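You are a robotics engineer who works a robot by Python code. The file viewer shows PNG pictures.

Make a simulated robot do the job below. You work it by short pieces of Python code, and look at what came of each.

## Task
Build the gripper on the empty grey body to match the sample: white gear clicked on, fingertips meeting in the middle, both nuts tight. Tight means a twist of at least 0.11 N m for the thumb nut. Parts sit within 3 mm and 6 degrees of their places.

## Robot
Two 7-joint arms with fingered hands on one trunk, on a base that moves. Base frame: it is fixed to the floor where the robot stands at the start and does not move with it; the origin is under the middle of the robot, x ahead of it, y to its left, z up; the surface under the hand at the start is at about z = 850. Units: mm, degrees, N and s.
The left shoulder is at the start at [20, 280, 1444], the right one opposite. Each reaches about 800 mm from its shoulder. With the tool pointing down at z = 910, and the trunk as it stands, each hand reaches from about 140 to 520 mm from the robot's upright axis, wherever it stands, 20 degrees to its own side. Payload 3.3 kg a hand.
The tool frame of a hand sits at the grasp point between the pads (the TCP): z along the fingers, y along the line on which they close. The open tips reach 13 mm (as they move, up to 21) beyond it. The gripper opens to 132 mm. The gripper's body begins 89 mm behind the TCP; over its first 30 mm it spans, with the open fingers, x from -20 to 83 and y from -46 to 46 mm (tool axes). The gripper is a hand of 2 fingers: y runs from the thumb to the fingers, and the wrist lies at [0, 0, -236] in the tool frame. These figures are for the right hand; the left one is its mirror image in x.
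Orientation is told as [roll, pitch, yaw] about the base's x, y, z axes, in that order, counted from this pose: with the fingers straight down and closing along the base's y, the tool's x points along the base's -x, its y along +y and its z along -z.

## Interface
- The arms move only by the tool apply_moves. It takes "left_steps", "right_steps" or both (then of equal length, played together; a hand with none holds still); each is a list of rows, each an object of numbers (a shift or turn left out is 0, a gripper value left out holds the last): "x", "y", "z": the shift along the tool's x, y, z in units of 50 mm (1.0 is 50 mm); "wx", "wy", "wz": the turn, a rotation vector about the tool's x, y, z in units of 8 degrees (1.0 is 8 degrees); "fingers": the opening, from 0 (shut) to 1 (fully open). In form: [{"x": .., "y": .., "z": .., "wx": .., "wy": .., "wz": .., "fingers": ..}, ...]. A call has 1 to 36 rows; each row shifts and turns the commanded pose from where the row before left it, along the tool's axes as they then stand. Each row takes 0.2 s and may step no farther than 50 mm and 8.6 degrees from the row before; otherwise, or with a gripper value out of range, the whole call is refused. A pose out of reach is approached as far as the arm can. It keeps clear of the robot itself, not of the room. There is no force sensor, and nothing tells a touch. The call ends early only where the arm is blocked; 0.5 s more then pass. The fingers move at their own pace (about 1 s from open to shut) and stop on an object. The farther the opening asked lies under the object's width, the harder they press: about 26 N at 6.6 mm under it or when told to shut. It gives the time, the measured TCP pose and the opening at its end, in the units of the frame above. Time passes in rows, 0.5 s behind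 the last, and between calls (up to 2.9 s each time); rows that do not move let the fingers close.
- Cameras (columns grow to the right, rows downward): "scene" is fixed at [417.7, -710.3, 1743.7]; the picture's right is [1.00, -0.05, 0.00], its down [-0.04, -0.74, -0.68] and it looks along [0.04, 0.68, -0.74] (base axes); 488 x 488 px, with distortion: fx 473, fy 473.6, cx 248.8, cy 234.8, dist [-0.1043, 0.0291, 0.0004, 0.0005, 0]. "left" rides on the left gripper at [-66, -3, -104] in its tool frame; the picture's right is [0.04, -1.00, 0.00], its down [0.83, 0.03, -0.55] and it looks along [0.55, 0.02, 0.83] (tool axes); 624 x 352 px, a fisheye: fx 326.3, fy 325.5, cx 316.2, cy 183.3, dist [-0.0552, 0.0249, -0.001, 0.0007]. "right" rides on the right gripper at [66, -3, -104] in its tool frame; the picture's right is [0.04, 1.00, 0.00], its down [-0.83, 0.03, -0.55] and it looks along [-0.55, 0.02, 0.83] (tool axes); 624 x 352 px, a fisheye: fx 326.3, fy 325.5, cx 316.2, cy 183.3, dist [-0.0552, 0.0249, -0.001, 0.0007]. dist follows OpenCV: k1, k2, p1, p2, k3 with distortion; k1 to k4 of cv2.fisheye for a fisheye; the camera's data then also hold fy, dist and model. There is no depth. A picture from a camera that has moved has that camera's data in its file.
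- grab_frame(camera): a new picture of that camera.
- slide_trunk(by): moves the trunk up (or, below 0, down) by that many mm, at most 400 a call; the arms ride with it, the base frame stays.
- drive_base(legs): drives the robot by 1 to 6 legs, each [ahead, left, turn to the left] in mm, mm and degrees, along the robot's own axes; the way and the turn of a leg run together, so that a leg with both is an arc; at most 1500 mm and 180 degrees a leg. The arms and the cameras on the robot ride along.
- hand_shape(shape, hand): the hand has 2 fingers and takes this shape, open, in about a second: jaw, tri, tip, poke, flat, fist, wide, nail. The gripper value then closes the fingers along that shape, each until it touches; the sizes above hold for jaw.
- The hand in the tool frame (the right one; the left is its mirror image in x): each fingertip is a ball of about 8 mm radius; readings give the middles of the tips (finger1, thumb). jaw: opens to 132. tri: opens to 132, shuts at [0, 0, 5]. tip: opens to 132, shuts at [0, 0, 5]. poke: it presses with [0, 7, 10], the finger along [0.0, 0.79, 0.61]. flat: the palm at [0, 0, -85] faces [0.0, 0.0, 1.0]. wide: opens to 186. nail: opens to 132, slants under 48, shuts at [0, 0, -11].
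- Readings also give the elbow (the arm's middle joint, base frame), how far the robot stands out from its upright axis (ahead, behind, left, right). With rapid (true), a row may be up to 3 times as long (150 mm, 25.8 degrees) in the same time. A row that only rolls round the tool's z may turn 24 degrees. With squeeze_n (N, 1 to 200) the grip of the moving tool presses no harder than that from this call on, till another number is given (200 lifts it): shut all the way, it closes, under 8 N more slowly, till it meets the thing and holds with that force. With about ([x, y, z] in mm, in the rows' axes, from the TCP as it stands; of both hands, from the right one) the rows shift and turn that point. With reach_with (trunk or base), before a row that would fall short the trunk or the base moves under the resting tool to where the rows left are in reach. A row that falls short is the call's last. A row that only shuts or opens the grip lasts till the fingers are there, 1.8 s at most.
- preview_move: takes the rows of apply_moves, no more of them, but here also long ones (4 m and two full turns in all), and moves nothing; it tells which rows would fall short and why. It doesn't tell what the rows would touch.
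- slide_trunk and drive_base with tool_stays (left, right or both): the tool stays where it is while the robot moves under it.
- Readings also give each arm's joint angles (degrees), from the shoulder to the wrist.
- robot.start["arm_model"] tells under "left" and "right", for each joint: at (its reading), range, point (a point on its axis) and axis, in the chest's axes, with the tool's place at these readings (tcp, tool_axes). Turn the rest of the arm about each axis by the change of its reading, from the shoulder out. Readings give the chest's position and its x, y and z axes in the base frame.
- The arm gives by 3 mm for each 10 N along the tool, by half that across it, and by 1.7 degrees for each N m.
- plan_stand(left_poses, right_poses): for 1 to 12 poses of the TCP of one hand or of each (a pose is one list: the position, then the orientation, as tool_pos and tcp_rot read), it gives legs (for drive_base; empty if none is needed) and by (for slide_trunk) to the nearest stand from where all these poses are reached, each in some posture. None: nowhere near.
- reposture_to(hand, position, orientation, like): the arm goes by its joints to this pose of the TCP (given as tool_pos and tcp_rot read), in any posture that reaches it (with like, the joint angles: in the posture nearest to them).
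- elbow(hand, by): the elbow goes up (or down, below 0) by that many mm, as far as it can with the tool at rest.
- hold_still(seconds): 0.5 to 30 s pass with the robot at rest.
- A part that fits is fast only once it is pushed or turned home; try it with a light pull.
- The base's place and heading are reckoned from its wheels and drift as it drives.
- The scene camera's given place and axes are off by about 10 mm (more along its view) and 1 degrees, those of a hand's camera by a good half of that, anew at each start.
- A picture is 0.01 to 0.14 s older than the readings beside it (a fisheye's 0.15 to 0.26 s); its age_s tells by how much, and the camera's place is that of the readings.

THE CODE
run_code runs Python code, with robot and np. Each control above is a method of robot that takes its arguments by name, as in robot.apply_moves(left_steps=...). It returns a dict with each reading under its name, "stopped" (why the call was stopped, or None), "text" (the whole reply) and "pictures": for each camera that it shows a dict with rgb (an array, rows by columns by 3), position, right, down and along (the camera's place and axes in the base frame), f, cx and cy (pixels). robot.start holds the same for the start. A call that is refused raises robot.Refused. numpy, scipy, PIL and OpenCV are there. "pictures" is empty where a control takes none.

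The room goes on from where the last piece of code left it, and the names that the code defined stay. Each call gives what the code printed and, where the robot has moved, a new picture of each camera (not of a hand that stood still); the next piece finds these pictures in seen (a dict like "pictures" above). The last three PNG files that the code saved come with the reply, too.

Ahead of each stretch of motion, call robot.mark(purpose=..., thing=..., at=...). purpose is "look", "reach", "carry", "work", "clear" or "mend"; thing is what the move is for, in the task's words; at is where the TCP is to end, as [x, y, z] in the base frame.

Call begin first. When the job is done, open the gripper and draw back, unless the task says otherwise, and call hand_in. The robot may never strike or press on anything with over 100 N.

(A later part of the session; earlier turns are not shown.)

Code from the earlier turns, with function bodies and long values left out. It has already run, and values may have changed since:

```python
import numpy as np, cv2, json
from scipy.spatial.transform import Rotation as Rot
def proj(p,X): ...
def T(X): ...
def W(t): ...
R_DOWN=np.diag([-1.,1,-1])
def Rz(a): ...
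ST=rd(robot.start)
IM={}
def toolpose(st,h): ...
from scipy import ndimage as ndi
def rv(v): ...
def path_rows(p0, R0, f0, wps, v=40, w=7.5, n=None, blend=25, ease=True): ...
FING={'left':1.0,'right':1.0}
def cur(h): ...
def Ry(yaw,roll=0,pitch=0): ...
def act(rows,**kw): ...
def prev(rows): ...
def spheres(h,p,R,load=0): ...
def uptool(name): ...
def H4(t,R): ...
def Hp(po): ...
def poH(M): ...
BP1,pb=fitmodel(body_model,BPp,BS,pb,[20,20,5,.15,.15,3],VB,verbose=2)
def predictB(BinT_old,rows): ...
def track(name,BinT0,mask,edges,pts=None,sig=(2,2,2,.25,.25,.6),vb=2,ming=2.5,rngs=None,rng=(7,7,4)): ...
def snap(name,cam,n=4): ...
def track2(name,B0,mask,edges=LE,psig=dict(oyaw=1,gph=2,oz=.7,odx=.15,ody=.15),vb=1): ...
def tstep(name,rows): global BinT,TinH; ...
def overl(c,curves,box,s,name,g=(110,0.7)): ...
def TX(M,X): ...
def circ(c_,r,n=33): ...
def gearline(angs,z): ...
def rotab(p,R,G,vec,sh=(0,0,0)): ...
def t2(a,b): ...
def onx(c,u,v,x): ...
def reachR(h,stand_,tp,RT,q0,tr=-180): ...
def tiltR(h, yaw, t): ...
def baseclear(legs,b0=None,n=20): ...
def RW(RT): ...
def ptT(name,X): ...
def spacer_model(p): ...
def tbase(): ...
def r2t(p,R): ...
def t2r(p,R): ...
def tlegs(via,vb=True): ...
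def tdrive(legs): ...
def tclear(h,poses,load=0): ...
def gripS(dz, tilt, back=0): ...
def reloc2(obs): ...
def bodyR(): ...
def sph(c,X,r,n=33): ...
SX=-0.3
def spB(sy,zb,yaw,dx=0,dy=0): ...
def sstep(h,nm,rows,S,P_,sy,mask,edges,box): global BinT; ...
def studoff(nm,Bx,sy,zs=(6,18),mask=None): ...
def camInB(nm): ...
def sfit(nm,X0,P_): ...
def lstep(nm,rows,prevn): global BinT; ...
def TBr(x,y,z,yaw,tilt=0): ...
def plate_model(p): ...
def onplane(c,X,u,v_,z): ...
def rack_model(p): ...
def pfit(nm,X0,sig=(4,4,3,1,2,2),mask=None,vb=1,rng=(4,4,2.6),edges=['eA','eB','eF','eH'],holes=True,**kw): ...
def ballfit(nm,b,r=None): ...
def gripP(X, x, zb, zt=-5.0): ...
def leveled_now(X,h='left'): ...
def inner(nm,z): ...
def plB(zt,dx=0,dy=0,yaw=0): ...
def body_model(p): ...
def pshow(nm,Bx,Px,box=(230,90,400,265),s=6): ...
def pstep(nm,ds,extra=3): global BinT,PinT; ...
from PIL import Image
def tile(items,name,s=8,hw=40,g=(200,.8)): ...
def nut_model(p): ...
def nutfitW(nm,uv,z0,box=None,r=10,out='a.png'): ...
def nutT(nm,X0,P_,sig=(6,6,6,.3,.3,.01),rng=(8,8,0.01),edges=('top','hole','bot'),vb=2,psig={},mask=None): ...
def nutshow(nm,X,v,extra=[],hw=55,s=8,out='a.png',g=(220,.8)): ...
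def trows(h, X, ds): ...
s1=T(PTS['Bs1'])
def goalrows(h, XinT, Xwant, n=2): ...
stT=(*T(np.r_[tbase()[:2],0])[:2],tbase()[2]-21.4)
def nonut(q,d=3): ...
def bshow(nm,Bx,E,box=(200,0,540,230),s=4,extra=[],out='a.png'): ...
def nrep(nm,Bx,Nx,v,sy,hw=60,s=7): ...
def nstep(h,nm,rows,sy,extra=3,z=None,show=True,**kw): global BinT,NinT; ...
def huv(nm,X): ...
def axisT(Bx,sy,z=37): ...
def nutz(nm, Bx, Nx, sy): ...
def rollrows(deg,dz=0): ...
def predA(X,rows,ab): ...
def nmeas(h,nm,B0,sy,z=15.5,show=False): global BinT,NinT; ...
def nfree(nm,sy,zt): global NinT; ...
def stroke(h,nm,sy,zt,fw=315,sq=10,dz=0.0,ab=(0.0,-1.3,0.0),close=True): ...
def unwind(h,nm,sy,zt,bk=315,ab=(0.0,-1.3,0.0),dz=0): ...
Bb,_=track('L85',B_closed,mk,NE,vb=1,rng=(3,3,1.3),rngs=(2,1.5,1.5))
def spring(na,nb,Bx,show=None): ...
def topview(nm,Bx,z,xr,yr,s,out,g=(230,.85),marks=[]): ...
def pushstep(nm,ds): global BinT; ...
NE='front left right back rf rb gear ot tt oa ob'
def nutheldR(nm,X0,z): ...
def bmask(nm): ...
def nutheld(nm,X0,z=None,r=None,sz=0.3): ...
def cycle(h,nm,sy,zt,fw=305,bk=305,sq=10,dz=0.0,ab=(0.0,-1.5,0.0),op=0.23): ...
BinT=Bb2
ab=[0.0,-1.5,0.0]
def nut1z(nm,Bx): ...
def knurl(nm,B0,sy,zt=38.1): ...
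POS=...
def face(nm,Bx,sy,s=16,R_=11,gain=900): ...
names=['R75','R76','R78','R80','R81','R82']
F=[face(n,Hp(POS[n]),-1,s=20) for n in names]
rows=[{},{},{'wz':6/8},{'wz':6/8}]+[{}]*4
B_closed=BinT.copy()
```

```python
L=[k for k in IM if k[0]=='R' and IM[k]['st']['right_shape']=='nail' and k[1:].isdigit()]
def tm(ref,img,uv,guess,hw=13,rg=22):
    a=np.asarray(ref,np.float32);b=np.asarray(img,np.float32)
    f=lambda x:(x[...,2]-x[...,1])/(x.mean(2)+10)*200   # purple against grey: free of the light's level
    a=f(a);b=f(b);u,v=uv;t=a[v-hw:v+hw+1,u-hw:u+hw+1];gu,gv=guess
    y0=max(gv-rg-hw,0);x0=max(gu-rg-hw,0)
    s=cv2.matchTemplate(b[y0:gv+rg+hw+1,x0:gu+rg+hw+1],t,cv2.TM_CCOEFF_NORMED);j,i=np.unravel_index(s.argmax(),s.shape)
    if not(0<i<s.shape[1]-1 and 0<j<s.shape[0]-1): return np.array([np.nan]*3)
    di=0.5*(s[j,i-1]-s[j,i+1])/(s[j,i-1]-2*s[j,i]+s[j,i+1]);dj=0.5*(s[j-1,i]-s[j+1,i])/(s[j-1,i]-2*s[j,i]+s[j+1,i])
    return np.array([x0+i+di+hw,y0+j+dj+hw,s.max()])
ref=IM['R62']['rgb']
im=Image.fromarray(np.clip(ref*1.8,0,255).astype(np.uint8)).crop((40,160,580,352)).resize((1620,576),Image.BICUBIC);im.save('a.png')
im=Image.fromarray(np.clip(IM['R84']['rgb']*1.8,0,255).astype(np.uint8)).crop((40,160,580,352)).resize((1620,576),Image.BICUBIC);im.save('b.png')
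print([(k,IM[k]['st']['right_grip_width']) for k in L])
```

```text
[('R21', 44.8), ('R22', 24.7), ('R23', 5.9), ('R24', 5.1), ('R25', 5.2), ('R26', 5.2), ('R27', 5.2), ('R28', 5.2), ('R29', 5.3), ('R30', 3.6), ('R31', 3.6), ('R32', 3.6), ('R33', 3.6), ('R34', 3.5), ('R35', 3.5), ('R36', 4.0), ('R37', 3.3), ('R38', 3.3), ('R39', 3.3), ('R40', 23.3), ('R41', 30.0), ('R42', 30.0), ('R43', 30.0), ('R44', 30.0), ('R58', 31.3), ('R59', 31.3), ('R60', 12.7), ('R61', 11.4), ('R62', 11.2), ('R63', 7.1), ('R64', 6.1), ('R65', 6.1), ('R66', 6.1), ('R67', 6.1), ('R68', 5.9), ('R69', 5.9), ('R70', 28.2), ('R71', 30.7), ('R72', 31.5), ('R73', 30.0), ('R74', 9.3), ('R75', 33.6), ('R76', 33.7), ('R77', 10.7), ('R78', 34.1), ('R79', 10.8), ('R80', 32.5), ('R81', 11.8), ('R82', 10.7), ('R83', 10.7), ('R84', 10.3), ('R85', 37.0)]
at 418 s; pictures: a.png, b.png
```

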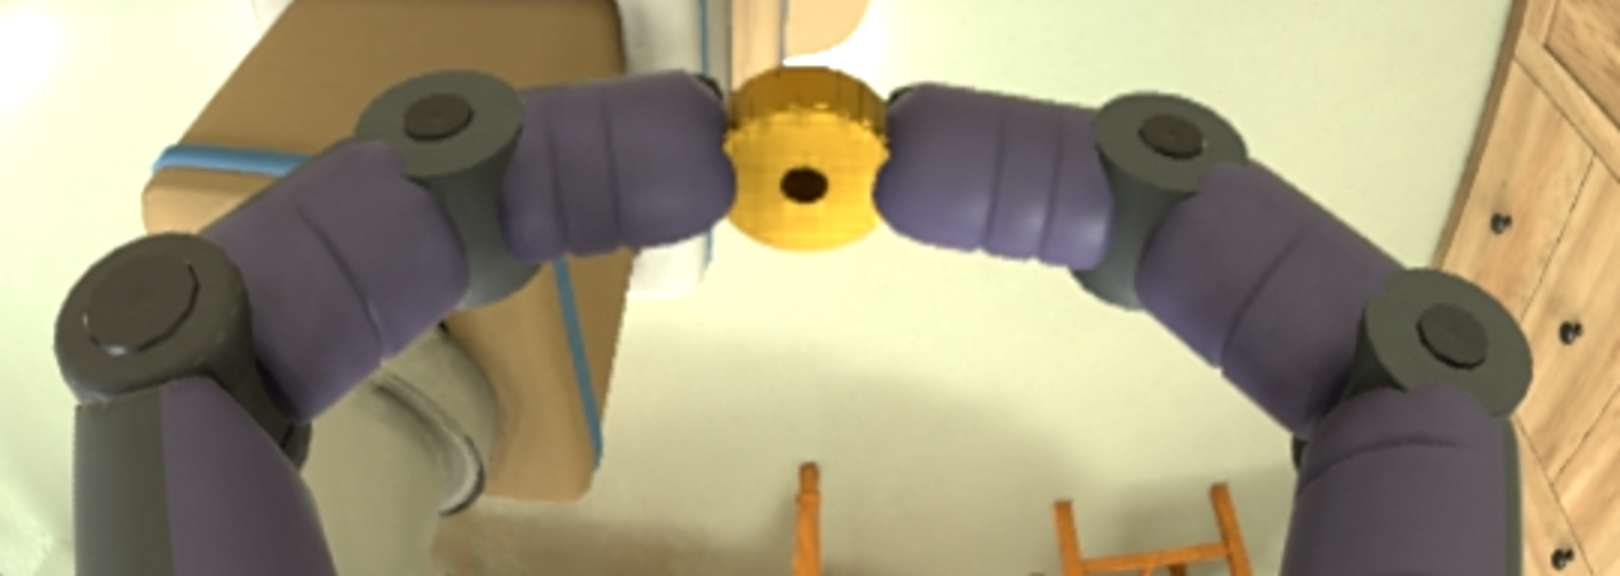

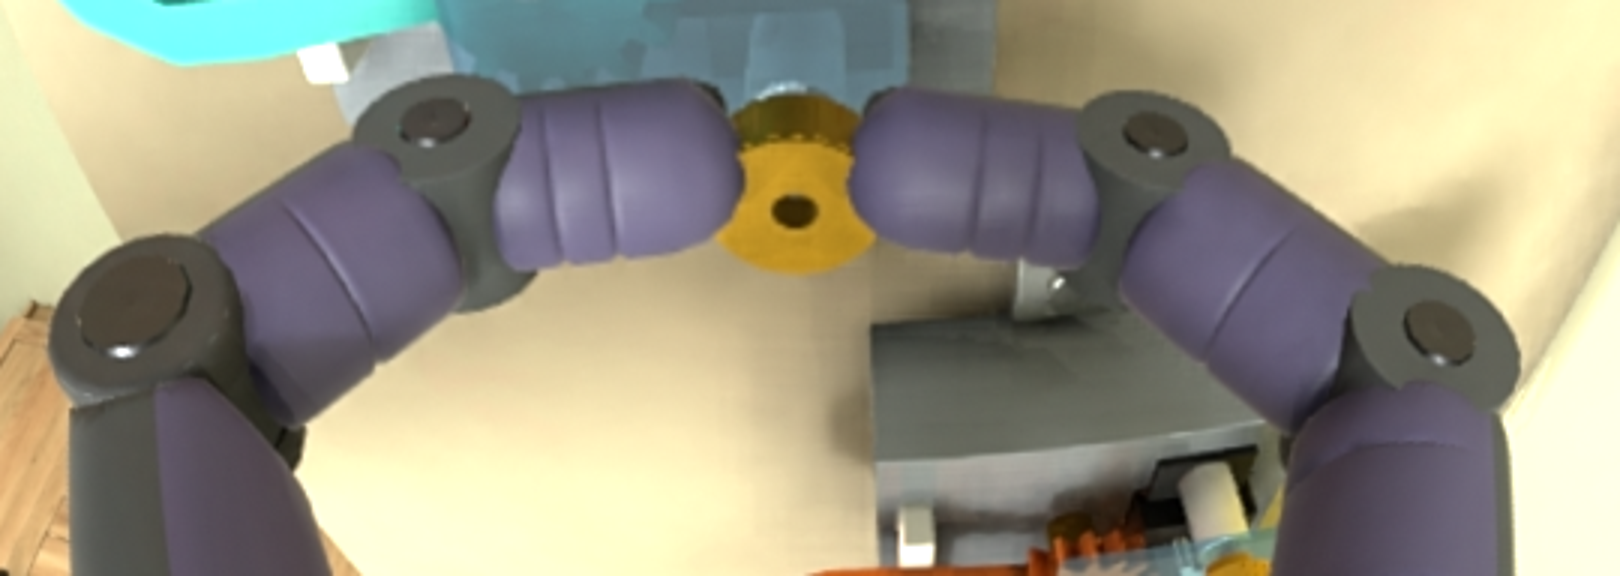

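```python
def tm(ref,img,uv,guess,hw=13,rg=16):
    f=lambda x:np.log(np.asarray(x,np.float32)[...,1]+8)
    a=f(ref);b=f(img);u,v=uv;hy=int(hw*0.75);t=a[v-hy:v+hy+1,u-hw:u+hw+1];gu,gv=guess
    y0=max(gv-8-hy,0);x0=max(gu-rg-hw,0)
    s=cv2.matchTemplate(b[y0:gv+8+hy+1,x0:gu+rg+hw+1],t,cv2.TM_CCOEFF_NORMED);j,i=np.unravel_index(s.argmax(),s.shape)
    if not(0<i<s.shape[1]-1 and 0<j<s.shape[0]-1): return np.array([np.nan]*3)
    di=0.5*(s[j,i-1]-s[j,i+1])/(s[j,i-1]-2*s[j,i]+s[j,i+1]);dj=0.5*(s[j-1,i]-s[j+1,i])/(s[j-1,i]-2*s[j,i]+s[j+1,i])
    return np.array([x0+i+di+hw,y0+j+dj+hy,s.max()])
caps=[((186,198),15),((430,205),15),((87,261),22),((524,272),16)]
for k in L:
    w=IM[k]['st']['right_grip_width']
    if w>34: continue
    d=int((w-11)*1.5);o=[tm(ref,IM[k]['rgb'],uv,(uv[0]+s*int(d*f_),uv[1]),hw) for (uv,hw),s,f_ in zip(caps,(-1,1,-1,1),(1,1,.6,.6))]
    print(k,w,'D1 %.1f D2 %.1f v1 %.1f v2 %.1f'%(o[1][0]-o[0][0],o[3][0]-o[2][0],(o[0][1]+o[1][1])/2,(o[2][1]+o[3][1])/2),np.round([x[2] for x in o],2))
```

```text
R22 24.7 D1 283.0 D2 464.4 v1 202.2 v2 271.2 [0.86 0.92 0.84 0.78]
R23 5.9 D1 225.9 D2 424.1 v1 201.0 v2 265.0 [0.88 0.72 0.79 0.97]
R24 5.1 D1 224.1 D2 422.5 v1 201.3 v2 264.6 [0.92 0.96 0.89 0.94]
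R25 5.2 D1 223.6 D2 422.8 v1 201.6 v2 264.5 [0.95 0.96 0.97 0.95]
R26 5.2 D1 223.7 D2 422.8 v1 201.6 v2 264.5 [0.95 0.96 0.97 0.94]
R27 5.2 D1 223.6 D2 nan v1 201.6 v2 nan [0.95 0.97  nan 0.92]
R28 5.2 D1 223.5 D2 417.9 v1 201.6 v2 262.4 [0.95 0.97 0.72 0.91]
R29 5.3 D1 223.6 D2 421.8 v1 201.6 v2 264.0 [0.94 0.93 0.8  0.91]
R30 3.6 D1 220.5 D2 418.1 v1 201.2 v2 263.7 [0.92 0.9  0.83 0.9 ]
R31 3.6 D1 219.5 D2 nan v1 201.0 v2 nan [0.91 0.94  nan 0.91]
R32 3.6 D1 219.6 D2 426.1 v1 201.0 v2 268.8 [0.91 0.95 0.6  0.91]
R33 3.6 D1 219.5 D2 nan v1 201.1 v2 nan [0.9  0.95  nan 0.91]
R34 3.5 D1 219.6 D2 nan v1 201.2 v2 nan [0.89 0.94  nan 0.9 ]
R35 3.5 D1 219.4 D2 nan v1 201.1 v2 nan [0.89 0.95  nan 0.91]
R36 4.0 D1 219.3 D2 nan v1 201.1 v2 nan [0.9  0.95  nan 0.9 ]
R37 3.3 D1 218.7 D2 425.2 v1 201.2 v2 268.1 [0.9  0.95 0.71 0.9 ]
R38 3.3 D1 219.3 D2 nan v1 201.4 v2 nan [0.89 0.94  nan 0.9 ]
R39 3.3 D1 218.9 D2 nan v1 201.2 v2 nan [0.88 0.9   nan 0.9 ]
R40 23.3 D1 278.9 D2 461.3 v1 202.3 v2 270.3 [0.88 0.95 0.96 0.91]
R41 30.0 D1 303.9 D2 nan v1 203.4 v2 nan [0.76 0.92 0.94  nan]
R42 30.0 D1 303.8 D2 nan v1 203.4 v2 nan [0.78 0.93 0.94  nan]
R43 30.0 D1 304.2 D2 nan v1 203.5 v2 nan [0.93 0.91 0.94  nan]
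R44 30.0 D1 303.6 D2 nan v1 203.1 v2 nan [0.84 0.83 0.75  nan]
R58 31.3 D1 295.0 D2 474.0 v1 201.7 v2 272.4 [0.68 0.77 0.89 0.83]
R59 31.3 D1 307.0 D2 nan v1 201.9 v2 nan [0.55 0.71 0.85  nan]
R60 12.7 D1 249.0 D2 440.2 v1 199.5 v2 266.3 [0.55 0.54 0.87 0.78]
R61 11.4 D1 245.4 D2 437.0 v1 201.1 v2 266.2 [0.84 0.84 0.85 0.89]
R62 11.2 D1 244.0 D2 437.0 v1 201.5 v2 266.5 [1. 1. 1. 1.]
R63 7.1 D1 227.1 D2 425.6 v1 201.9 v2 264.9 [0.94 0.98 0.98 0.9 ]
R64 6.1 D1 224.7 D2 423.8 v1 200.3 v2 264.0 [0.67 0.86 0.68 0.82]
R65 6.1 D1 225.0 D2 423.8 v1 200.4 v2 264.0 [0.68 0.82 0.74 0.78]
R66 6.1 D1 225.2 D2 423.9 v1 200.3 v2 264.0 [0.67 0.88 0.74 0.82]
R67 6.1 D1 225.2 D2 424.0 v1 200.3 v2 264.1 [0.68 0.88 0.75 0.81]
R68 5.9 D1 225.4 D2 423.7 v1 200.0 v2 264.1 [0.68 0.83 0.75 0.8 ]
R69 5.9 D1 227.6 D2 422.9 v1 200.2 v2 262.9 [0.7  0.78 0.85 0.67]
R70 28.2 D1 291.2 D2 471.5 v1 200.9 v2 271.5 [0.71 0.71 0.67 0.53]
R71 30.7 D1 298.0 D2 nan v1 200.2 v2 nan [0.7  0.43 0.72  nan]
R72 31.5 D1 298.3 D2 nan v1 200.7 v2 nan [0.68 0.63 0.7   nan]
R73 30.0 D1 296.9 D2 nan v1 200.4 v2 nan [0.71 0.58 0.71  nan]
R74 9.3 D1 238.4 D2 431.2 v1 200.9 v2 263.8 [0.81 0.74 0.84 0.6 ]
R75 33.6 D1 309.6 D2 nan v1 202.4 v2 nan [0.58 0.79 0.76  nan]
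R76 33.7 D1 310.2 D2 nan v1 202.7 v2 nan [0.64 0.7  0.87  nan]
R77 10.7 D1 238.4 D2 432.8 v1 199.8 v2 264.4 [0.52 0.67 0.78 0.7 ]
R79 10.8 D1 244.1 D2 435.8 v1 200.2 v2 264.8 [0.74 0.75 0.76 0.66]
R80 32.5 D1 309.7 D2 nan v1 202.9 v2 nan [0.5  0.76 0.77  nan]
R81 11.8 D1 240.3 D2 430.5 v1 199.8 v2 262.4 [0.56 0.63 0.81 0.54]
R82 10.7 D1 242.4 D2 434.4 v1 200.5 v2 264.8 [0.65 0.75 0.79 0.79]
R83 10.7 D1 242.3 D2 434.1 v1 200.5 v2 264.3 [0.69 0.77 0.79 0.64]
R84 10.3 D1 239.1 D2 433.3 v1 200.9 v2 264.7 [0.68 0.77 0.87 0.6 ]
at 418 s; pictures: none, as the robot has not moved
```

```python
p,R=cur('right');Bw=H4(p,R@R_DOWN)@BinT;print(poH(Bw))
S1=TX(Bw,[SX+0.1,BP1['sy']-0.2,24.2])
for turn in(110,150):
    Rg=Rz(turn)@R;Rg=rv(np.degrees(np.cross(Rg[:,2],[0,0,-1.])))@Rg
    pg=S1-Rg@np.array([0,-1.5,0])
    rows,poses=path_rows(p,R,0.27,[(p+[0,0,22],None,None),(pg+[0,0,22],Rg,None),(pg,None,None)],v=20,w=8,blend=6)
    r=robot.preview_move(right_steps=rows+rollrows(100));print(turn,len(rows),r['text'])
for yaw in(30,-20,-70): print(reachR('right',stT,[s1[0],s1[1],913],Ry(yaw),[100,-15,-124,61,-61,25,70-yaw]))
print(T(r2t(*cur('left'))[0]))
```

```text
[ 603.74 -339.92  889.39   -0.05    0.29   18.6 ]
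110 18 right hand would fall short: row 6, 7, 8, 9, 10, 11, 12, 13, 14, 15, 16, 17, 18, 19, 20, 21, 22, 23, 24 (row 6: the arm would meet the robot's body; short by 4.0 mm and 6.0 degrees; no clear posture reaches the last pose from here; it does with the base 71.0 mm ahead and 71.0 to the left; it does with the tool turned by [14.0, 6.0, 0.0] degrees about the base axes; with reach_with the robot looks for a place from which the rows are in reach)
right fingertips at the last pose, as now bent (base frame): [[614.0, -295.0, 926.0], [566.0, -315.0, 926.0]]
150 23 right hand would fall short: row 7, 8, 9, 10, 11, 12, 13, 14, 15, 16, 17, 18, 19, 20, 21, 22, 23, 24, 25, 26, 27, 28, 29 (row 7: the arm would meet the robot's body; short by 2.0 mm and 4.0 degrees; no clear posture reaches the last pose from here; it does with the base 71.0 mm ahead and 71.0 to the left; it does with the tool turned by [14.0, 5.0, 0.0] degrees about the base axes; with reach_with the robot looks for a place from which the rows are in reach)
right fingertips at the last pose, as now bent (base frame): [[601.0, -283.0, 926.0], [578.0, -329.0, 926.0]]
(array([  89.,  -21., -105.,   47.,  -75.,    8.,   30.]), 30.4, array([ 286., -654., 1253.]))
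(array([  89.,  -21., -105.,   47.,  -75.,    8.,   80.]), 30.4, array([ 286., -654., 1253.]))
(array([  89.,  -21., -105.,   47.,  -75.,    8.,  130.]), 30.4, array([ 286., -654., 1253.]))
[ 343.02 -276.49  987.3 ]
at 418 s; pictures: scene
```

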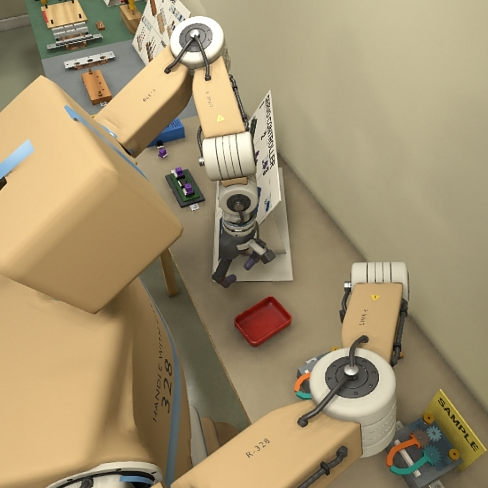

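```python
LP={'L79':([31.35,-15.44,-23.54,0.28,-0.05,65.88],40.1),'L80':([29.16,18.86,-25.02,-0.76,0.48,125.03],40.1),'L81':([32.1,12.99,-23.77,-0.12,0.54,113.32],39.5),'L82':([33.,11.77,-24.74,-0.74,0.42,113.49],38.9),'L83':([31.28,12.98,-24.,-0.42,0.27,113.44],38.3),'L84':([34.97,-14.68,-24.19,-0.1,0.01,68.07],38),'L85':([35.05,-14.89,-23.69,-0.45,-0.18,68.47],38)}
BP1['oyaw']=-2.2;BP1['tyaw']=-0.35
for k,(po,z) in LP.items(): knurl(k,Hp(po),1,zt=z)
BP1['oyaw']=0.4;BP1['tyaw']=0.3
for k in('R76','R78','R81'): knurl(k,Hp(POS[k]),1)
```

```text
L79 az -66 best n 24.75 {24: (315, 0.3), 25: (346, 12.4), 26: (291, 9.8)} [-0.02 -0.01 40.03]
L80 az -125 best n 24.75 {24: (238, 0.9), 25: (256, 10.5), 26: (208, 5.6)} [-0.18  0.13 40.07]
L81 az -114 best n 24.75 {24: (220, 6.8), 25: (231, 2.3), 26: (182, 11.9)} [-0.3   0.14 39.57]
L82 az -113 best n 24.75 {24: (263, 5.8), 25: (278, 1.0), 26: (240, 10.4)} [-0.24  0.1  38.93]
L83 az -114 best n 24.75 {24: (247, 5.3), 25: (254, 0.3), 26: (206, 9.6)} [-0.27  0.12 38.27]
L84 az -68 best n 25.0 {24: (413, 5.0), 25: (440, 2.3), 26: (400, 13.7)} [-0.14 -0.06 38.02]
L85 az -68 best n 24.5 {24: (247, 4.9), 25: (252, 2.7), 26: (208, 0.6)} [-0.07 -0.03 37.97]
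R76 az -104 best n 26.0 {24: (173, 3.4), 25: (224, 14.2), 26: (246, 9.9)} [ 0.1  -0.03 38.05]
R78 az -150 best n 24.5 {24: (1384, 6.1), 25: (1391, 14.2), 26: (1130, 7.8)} [-0.1   0.17 38.2 ]
R81 az -143 best n 24.75 {24: (880, 5.3), 25: (958, 13.7), 26: (824, 7.5)} [-0.08  0.11 38.07]
at 418 s; pictures: none, as the robot has not moved
```

```python
pl,Rl=toolpose(IM['L85']['st'],'left');BwL=H4(pl,Rl@R_DOWN)@Bb
p,R=cur('left');Rg=t2r(p,RW(Ry(98)))[1]
pg=TX(BwL,[SX,BP1['sy']-0.2,41])-Rg@np.array([0,-1.4,0])
pm=pg+[0,0,28]+0.15*np.r_[(p-pg)[:2],0]
Rm=Rot.from_matrix(R).as_matrix()@rv(Rot.from_matrix(R.T@Rg).as_rotvec(degrees=True)*0.88)
print(Rot.from_matrix(R.T@Rg).as_rotvec(degrees=True))
rowsL,posesL=path_rows(p,R,FING['left'],[(pm,Rm,0.23),(pg,Rg,0.23)],v=30,w=8.3)
pr,Rr=cur('right');prg=t2r(W([300,-650,985]),np.eye(3))[0]
rowsR,posesR=path_rows(pr,Rr,FING['right'],[(pr+[0,0,50],None,None),(prg,None,None)],v=30,blend=15)
print(len(rowsL),len(rowsR),tclear('left',posesL),tclear('right',posesR))
n=max(len(rowsL),len(rowsR))+4
rowsL2=rowsL+[{}]*(n-len(rowsL));rowsR2=rowsR+[{}]*(n-len(rowsR))
dmin=min(min(np.linalg.norm(a-b)-ra-rb for a,ra in spheres('left',*posesL[min(i,len(posesL)-1)]) for b,rb in spheres('right',*posesR[min(i,len(posesR)-1)])) for i in range(n));print('hands apart',dmin)
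ok=prev({'left':rowsL2,'right':rowsR2})
```

```text
[   0.44   -0.05 -167.22]
22 10 {'poster': 32} {'sign': 70}
hands apart 83.38224264070487
right hand would fall short: row 6, 7, 8, 9, 10 (row 6: joint 5, 7 at its end (1 is at the shoulder); short by 9.0 mm and 0.0 degrees; another posture of the arm reaches the last pose; with reach_with the robot looks for a place from which the rows are in reach)
left fingertips at the last pose, as now bent (base frame): [[570.0, -317.0, 945.0], [609.0, -297.0, 945.0]]
right fingertips at the last pose, as now bent (base frame): [[526.0, -509.0, 996.0], [475.0, -521.0, 997.0]]
at 418 s; pictures: scene
```

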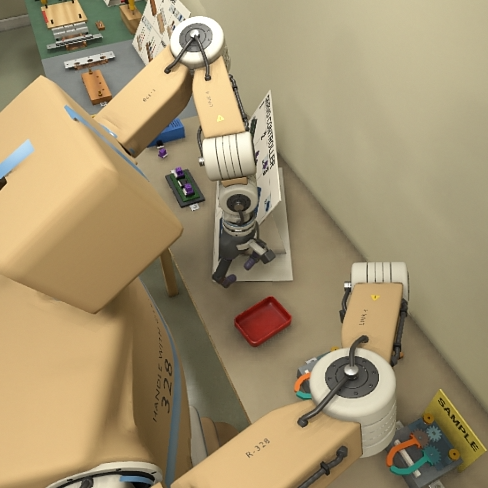

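```python
rowsR,posesR=path_rows(pr,Rr,FING['right'],[(pr+[0,0,50],Rz(10)@Rr,None),(prg,Rz(80)@Rr,None)],v=30,w=8,blend=15)
n=max(len(rowsL),len(rowsR))+4
rowsL2=rowsL+[{}]*(n-len(rowsL));rowsR2=rowsR+[{}]*(n-len(rowsR))
dmin=min(min(np.linalg.norm(a-b)-ra-rb for a,ra in spheres('left',*posesL[min(i,len(posesL)-1)]) for b,rb in spheres('right',*posesR[min(i,len(posesR)-1)])) for i in range(n));print('hands apart',dmin,[np.round(x[0]-pr) for x in posesR[:4]],tclear('right',posesR))
print([tclear('left',[x]) for x in posesL[:8]])
ok=prev({'left':rowsL2,'right':rowsR2})
if ok and dmin>50:
    robot.mark(purpose='reach',thing='thumb nut on the left stud',at=[float(x) for x in pg-[0,0,17]])
    r=act({'left':rowsL2,'right':rowsR2})
    p,R=cur('left');B0=np.linalg.inv(H4(p,R@R_DOWN))@BwL
    q=snap('L88','left',10);BinT,vv=track('L88',B0,bmask('L88'),NE,vb=2,rng=(6,6,4))
    print('axis',axisT(BinT,1),'TCP z',TX(np.linalg.inv(BinT),[0,0,0]))
    bshow('L88',BinT,NE,box=(0,0,624,352),s=2.2,out='b.png');knurl('L88',BinT,1,zt=38)
```

```text
hands apart 77.50713531791253 [array([ 0.,  0., 12.]), array([-0., -0., 37.]), array([-7., -9., 51.]), array([-21., -25.,  54.])] {'sign': 72}
[{'poster': 32}, {'poster': 34}, {'poster': 37}, {'poster': 41}, {'poster': 46}, {'poster': 52}, {'poster': 59}, {'poster': 67}]
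every row is in reach
left fingertips at the last pose, as now bent (base frame): [[570.0, -317.0, 945.0], [609.0, -297.0, 945.0]]
right fingertips at the last pose, as now bent (base frame): [[499.0, -489.0, 996.0], [501.0, -541.0, 997.0]]
t 423.9 stopped None base [185.2, -414.3, 9.0] chest [193.8, -412.7, 1255.5]
left [589.0, -306.3, 933.0] [-0.2, 0.1, 117.3] w 28.6 tips [[0.2, 22.2, -10.0], [-0.2, -22.9, -10.7]] q [100.1, -8.6, -112.4, 68.3, -70.8, 16.8, 6.0] el [451.9, -155.5, 1290.7]
right [499.5, -514.4, 983.9] [0.0, -0.5, 3.1] w 37.0 tips [[0.7, 26.1, -10.8], [-0.3, -25.7, -12.0]] q [114.0, 17.0, -108.9, 126.4, -67.7, 10.4, 114.1] el [528.4, -703.4, 1362.9]
L88 [-0.  0.  0. -0.  0.  0.] {'front': (3, -0.33), 'left': (8, -0.05), 'right': (2, -0.16), 'back': (4, 0.1), 'rf': (2, 0.12), 'rb': (1, 0.78), 'gear': (0, None), 'ot': (32, 0.0), 'tt': (19, 0.09), 'oa': (3, -0.38), 'ob': (8, -0.19)}
pose [-34.9    2.82 -44.18   0.23   0.39 -99.13] sd [0.14 0.09 0.19 0.13 0.14 0.09] cost 18.2
axis [ 0.21 -2.7   7.03] TCP z [-3.05 35.08 44.01]
L88 az 101 best n 24.5 {24: (334, 5.6), 25: (336, 9.4), 26: (269, 13.0)} [-0.01 -0.   37.16]
at 424 s; pictures: scene, right, left, b.png
```

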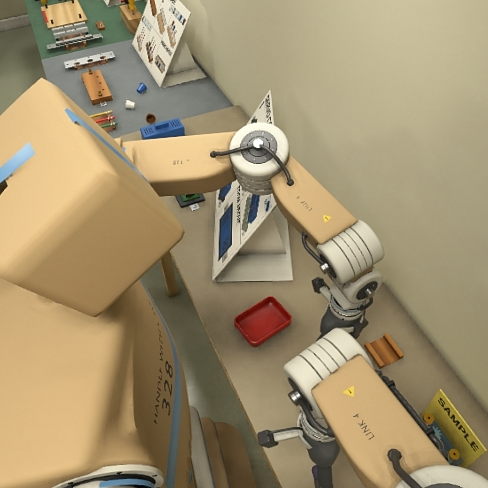

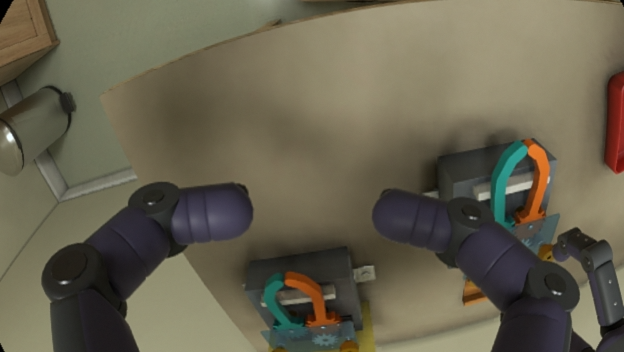

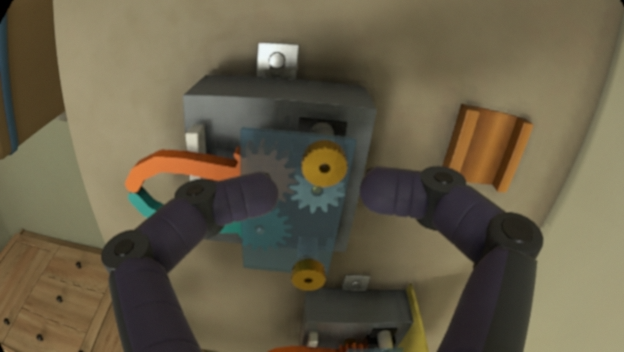

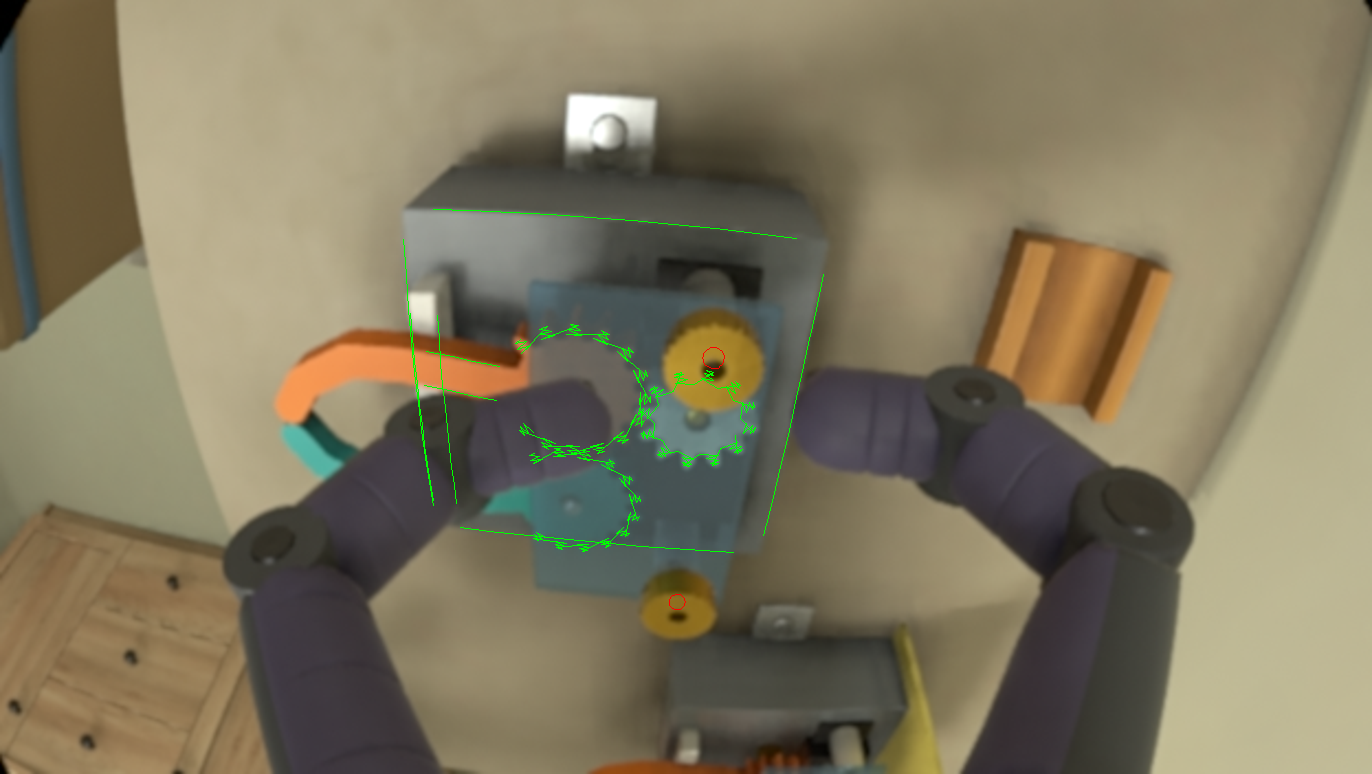

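```python
ab=[0.0,-1.4,0.0];a=axisT(BinT,1,24)
rows=[{'x':float(a[0]/50),'y':float((a[1]-ab[1])/50),'z':5/50},{'z':7/50},{'z':4.5/50},{'z':1.7/50}]+[{}]*4
r=act({'left':rows})
q=nmeas('left','L89',predictB(BinT,rows),1);zt=nfree('L89',1,37.8);knurl('L89',BinT,1,zt=37.8);print('yaw sum',poH(BinT)[5]+ST['left_tcp_rot'][2])
```

```text
t 425.6 stopped None base [185.2, -414.3, 9.0] chest [193.8, -412.9, 1255.5]
left [591.1, -305.5, 915.1] [-0.2, 0.1, 117.3] w 28.6 tips [[0.2, 22.2, -10.0], [-0.2, -22.9, -10.7]] q [97.9, -8.9, -113.7, 67.2, -69.4, 15.5, 5.5] el [456.3, -158.6, 1280.8]
pose [-35.81   3.36 -26.66   0.31   0.42 -99.18] sd [0.16 0.08 0.18 0.14 0.17 0.15] cost 32.3
error [-0.9   0.98  0.63] axis in tool [  1.19  -2.21 -10.53] TCP z 26.448889982399944
{'r': (9.13, 0.05), 'rh': (2.1, 0.05)}
pose [-0.81 -2.12 11.32  0.43 -0.82 -0.  ] sd [0.05 0.04 0.01 0.66 0.65 0.01] cost 5.3
nut top [-0.09 -0.02 37.26]
L89 az 100 best n 25.0 {24: (217, 5.6), 25: (257, 9.6), 26: (227, 13.2)} [-0.1  -0.02 37.26]
yaw sum 18.118510705930802
at 426 s; pictures: scene, left, a.png
```

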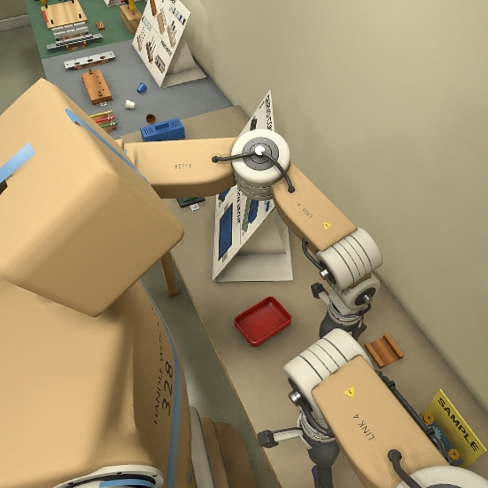

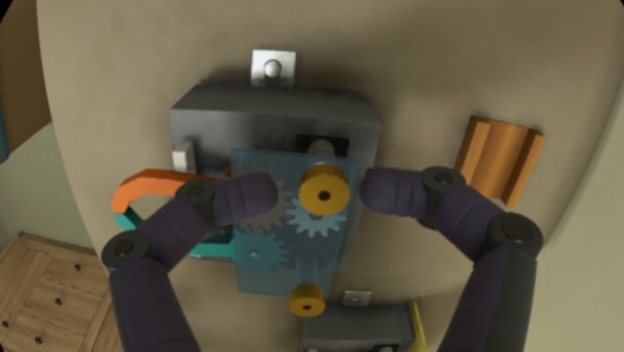

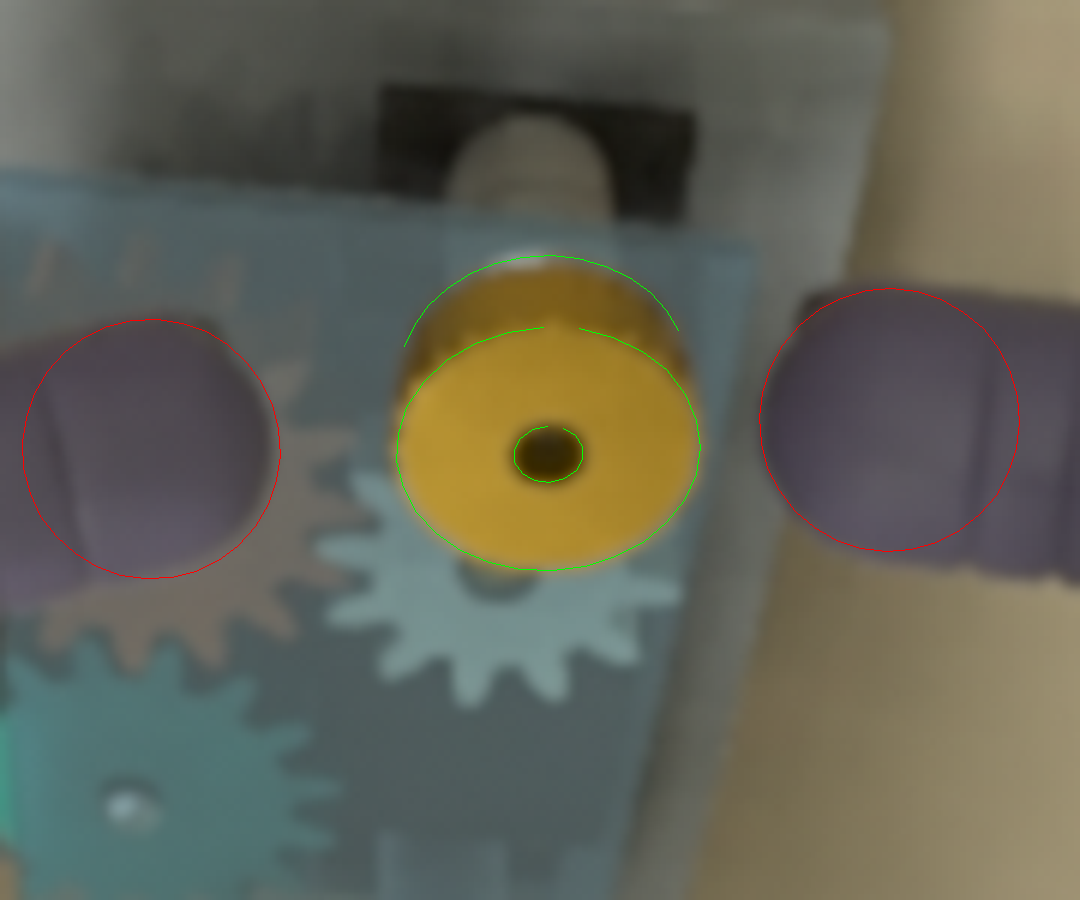

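```python
robot.mark(purpose='work',thing='thumb nut on the left stud',at=[float(x) for x in cur('left')[0]-[0,0,1.6]])
rows=[{'x':0.5/50,'y':-0.6/50,'z':1.6/50},{},{'fingers':0.0},{},{'wz':10/8},{'wz':16/8},{'wz':16/8},{'wz':15.5/8},{'wz':10/8}]+[{}]*4
r=act({'left':rows},about=ab,squeeze_n=16)
q=nmeas('left','L90',predA(BinT,rows,ab),1);zt=nfree('L90',1,37.8);knurl('L90',BinT,1,zt=37.8);print('yaw sum',poH(BinT)[5]+ST['left_tcp_rot'][2])
```

```text
t 429.3 stopped None base [185.2, -414.2, 9.0] chest [194.4, -413.1, 1258.0]
left [591.6, -304.0, 915.7] [-0.2, 0.1, 50.0] w 11.1 tips [[-0.4, 13.0, -10.2], [-0.7, -14.8, -11.7]] q [103.2, -10.8, -124.6, 70.6, -57.9, 23.0, -54.9] el [451.3, -165.3, 1305.3]
pose [-20.22 -31.63 -26.34   0.05   0.33 -31.76] sd [0.16 0.06 0.17 0.13 0.1  0.12] cost 27.4
error [1.65 0.52 1.46] axis in tool [  1.74  -1.63 -10.69] TCP z 26.309029818544758
{'r': (9.28, 0.08), 'rh': (2.1, 0.05)}
pose [-1.79 -1.26 11.48  0.32  0.35  0.  ] sd [0.05 0.06 0.01 0.73 0.83 0.01] cost 7.8
nut top [-0.19  0.31 37.86]
L90 az 32 best n 24.75 {24: (1715, 11.9), 25: (1782, 12.5), 26: (1548, 13.0)} [-0.2   0.32 37.85]
yaw sum 18.23842177158279
at 429 s; pictures: scene, left, a.png
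```

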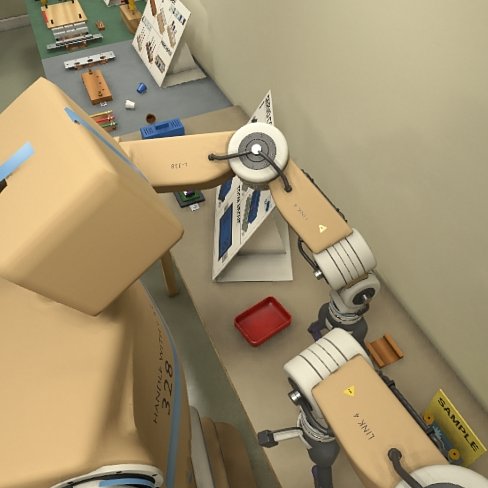

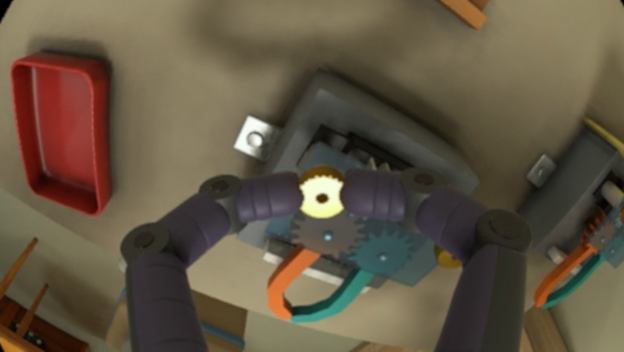

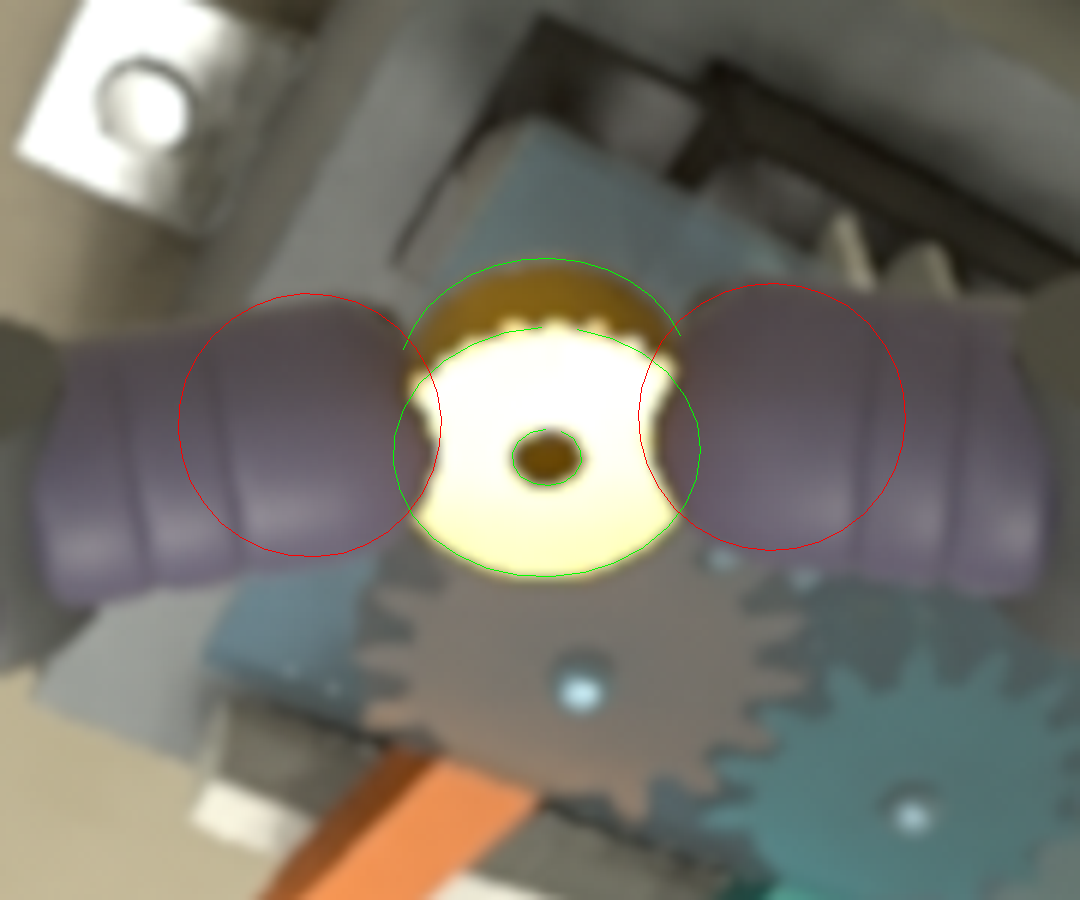

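```python
rows=[{'z':1.6/50,'x':0.6/50},{'wz':11/8},{'wz':15.5/8},{'wz':11/8}]+[{}]*4
r=act({'left':rows},about=ab)
q=nmeas('left','L91',predA(BinT,rows,ab),1);zt=nfree('L91',1,37.8);knurl('L91',BinT,1,zt=37.8);print('yaw sum',poH(BinT)[5]+ST['left_tcp_rot'][2])
```

```text
t 431.0 stopped None base [185.2, -414.3, 9.0] chest [194.5, -413.4, 1257.7]
left [591.8, -303.9, 913.2] [0.0, -0.2, 12.6] w 11.5 tips [[-0.4, 13.0, -10.2], [-0.7, -14.8, -11.7]] q [102.4, -10.9, -123.6, 69.9, -59.3, 22.2, -93.2] el [451.3, -163.6, 1298.7]
pose [  3.64 -36.42 -23.75  -0.22   0.33   6.03] sd [0.12 0.07 0.16 0.13 0.11 0.08] cost 32.4
error [-0.7  -0.93 -0.81] axis in tool [  0.16  -1.21 -13.11] TCP z 23.897616127639946
{'r': (9.09, 0.08), 'rh': (2.12, 0.05)}
pose [-0.09 -1.18 13.9   0.11  0.46 -0.  ] sd [0.05 0.06 0.01 0.76 0.88 0.01] cost 9.1
nut top [ 0.    0.03 37.7 ]
L91 az -7 best n 25.25 {24: (689, 11.6), 25: (806, 10.5), 26: (757, 9.4)} [ 0.    0.01 37.63]
yaw sum 18.627237413344425
at 431 s; pictures: scene, left, a.png
```

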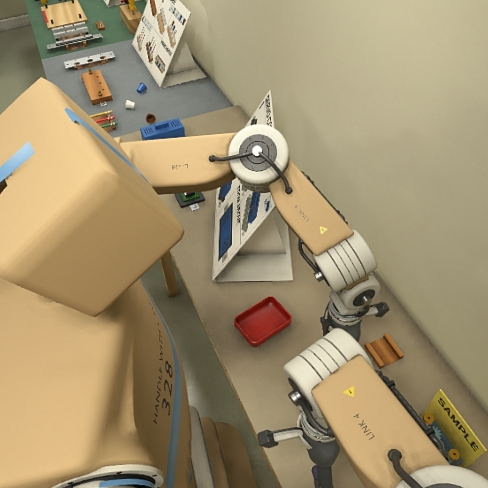

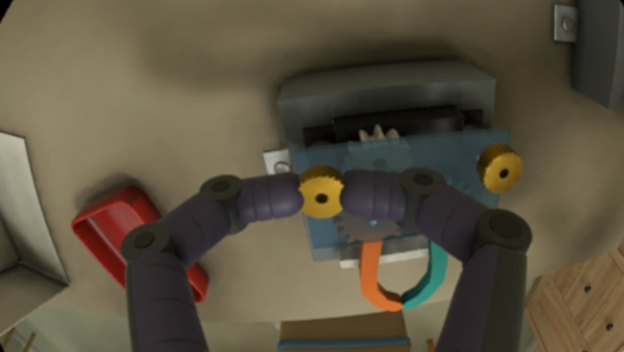

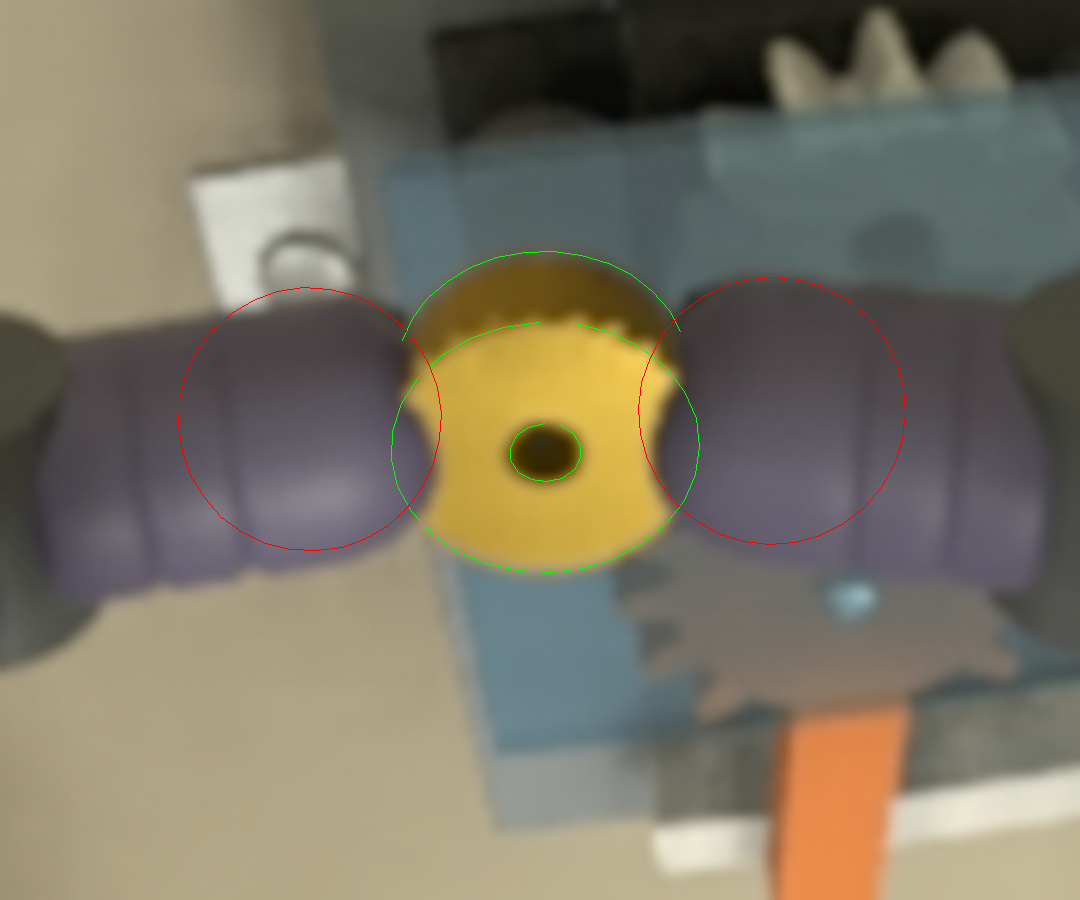

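```python
rows=[{},{},{'wz':3.5/8},{'wz':3.5/8}]+[{}]*4
r=act({'left':rows},about=ab,squeeze_n=20)
q=nmeas('left','L92',predA(BinT,rows,ab),1);q=snap('L92','left',24);knurl('L92',BinT,1,zt=37.8);print('yaw sum',poH(BinT)[5]+ST['left_tcp_rot'][2]);B_closed=BinT.copy();st0=dict(ST)
robot.mark(purpose='clear',thing='thumb nut on the left stud',at=[float(x) for x in cur('left')[0]+[0,0,60]])
r=act({'left':[{'fingers':0.25},{},{},{},{}]})
q=nmeas('left','L93',B_closed,1);q=snap('L93','left',24);zt=nfree('L93',1,37.8);print('yaw sum',poH(BinT)[5]+ST['left_tcp_rot'][2])
print('yaw change',poH(BinT)[5]-poH(B_closed)[5]);spring('L92','L93',B_closed);knurl('L93',BinT,1,zt=37.8)
```

```text
t 432.7 stopped None base [185.2, -414.3, 9.0] chest [194.0, -413.2, 1257.7]
left [592.2, -303.8, 913.1] [0.2, 0.0, 5.4] w 11.4 tips [[-0.9, 12.1, -11.9], [-0.7, -14.8, -11.7]] q [103.0, -11.5, -125.3, 69.8, -57.7, 23.5, -99.4] el [452.6, -167.8, 1302.5]
pose [  7.97 -35.7  -23.27  -0.25   0.24  12.89] sd [0.12 0.07 0.16 0.12 0.11 0.07] cost 32.3
error [-0.14 -0.   -0.47] axis in tool [  0.07  -1.2  -13.58] TCP z 23.42973408581348
L92 az -14 best n 24.75 {24: (285, 5.0), 25: (310, 3.9), 26: (254, 2.9)} [ 0.    0.01 37.87]
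yaw sum 18.2859161196519
t 434.7 stopped None base [185.2, -414.3, 9.0] chest [194.4, -413.6, 1257.7]
left [592.3, -304.1, 912.7] [0.1, 0.1, 5.3] w 34.4 tips [[0.1, 24.8, -11.3], [-0.1, -25.5, -11.2]] q [103.0, -11.5, -125.3, 69.9, -57.6, 23.5, -99.5] el [452.6, -167.8, 1302.5]
pose [  7.8  -35.42 -23.05  -0.1    0.18  12.97] sd [0.13 0.07 0.18 0.12 0.11 0.07] cost 33.7
error [ 0.18 -0.26 -0.31] axis in tool [  0.31  -1.02 -13.88] TCP z 23.11950353439906
{'r': (9.08, 0.05), 'rh': (2.15, 0.05)}
pose [-0.25 -0.84 14.67 -0.27 -0.38 -0.  ] sd [0.05 0.04 0.01 0.67 0.69 0.01] cost 7.4
nut top [ 0.04  0.18 37.71]
yaw sum 18.273966595811782
yaw change 0.0880504761598786
65 points; world moved in tool [-0.108, 0.256, 0.358, 0.022, -0.019, 0.149] sd [0.032, 0.024, 0.046, 0.015, 0.022, 0.01] median res 0.14272298910233872 twist N m 0.088
L93 az -14 best n 24.75 {24: (460, 6.8), 25: (479, 5.4), 26: (397, 4.1)} [ 0.05  0.19 37.74]
at 435 s; pictures: scene, left, a.png
```

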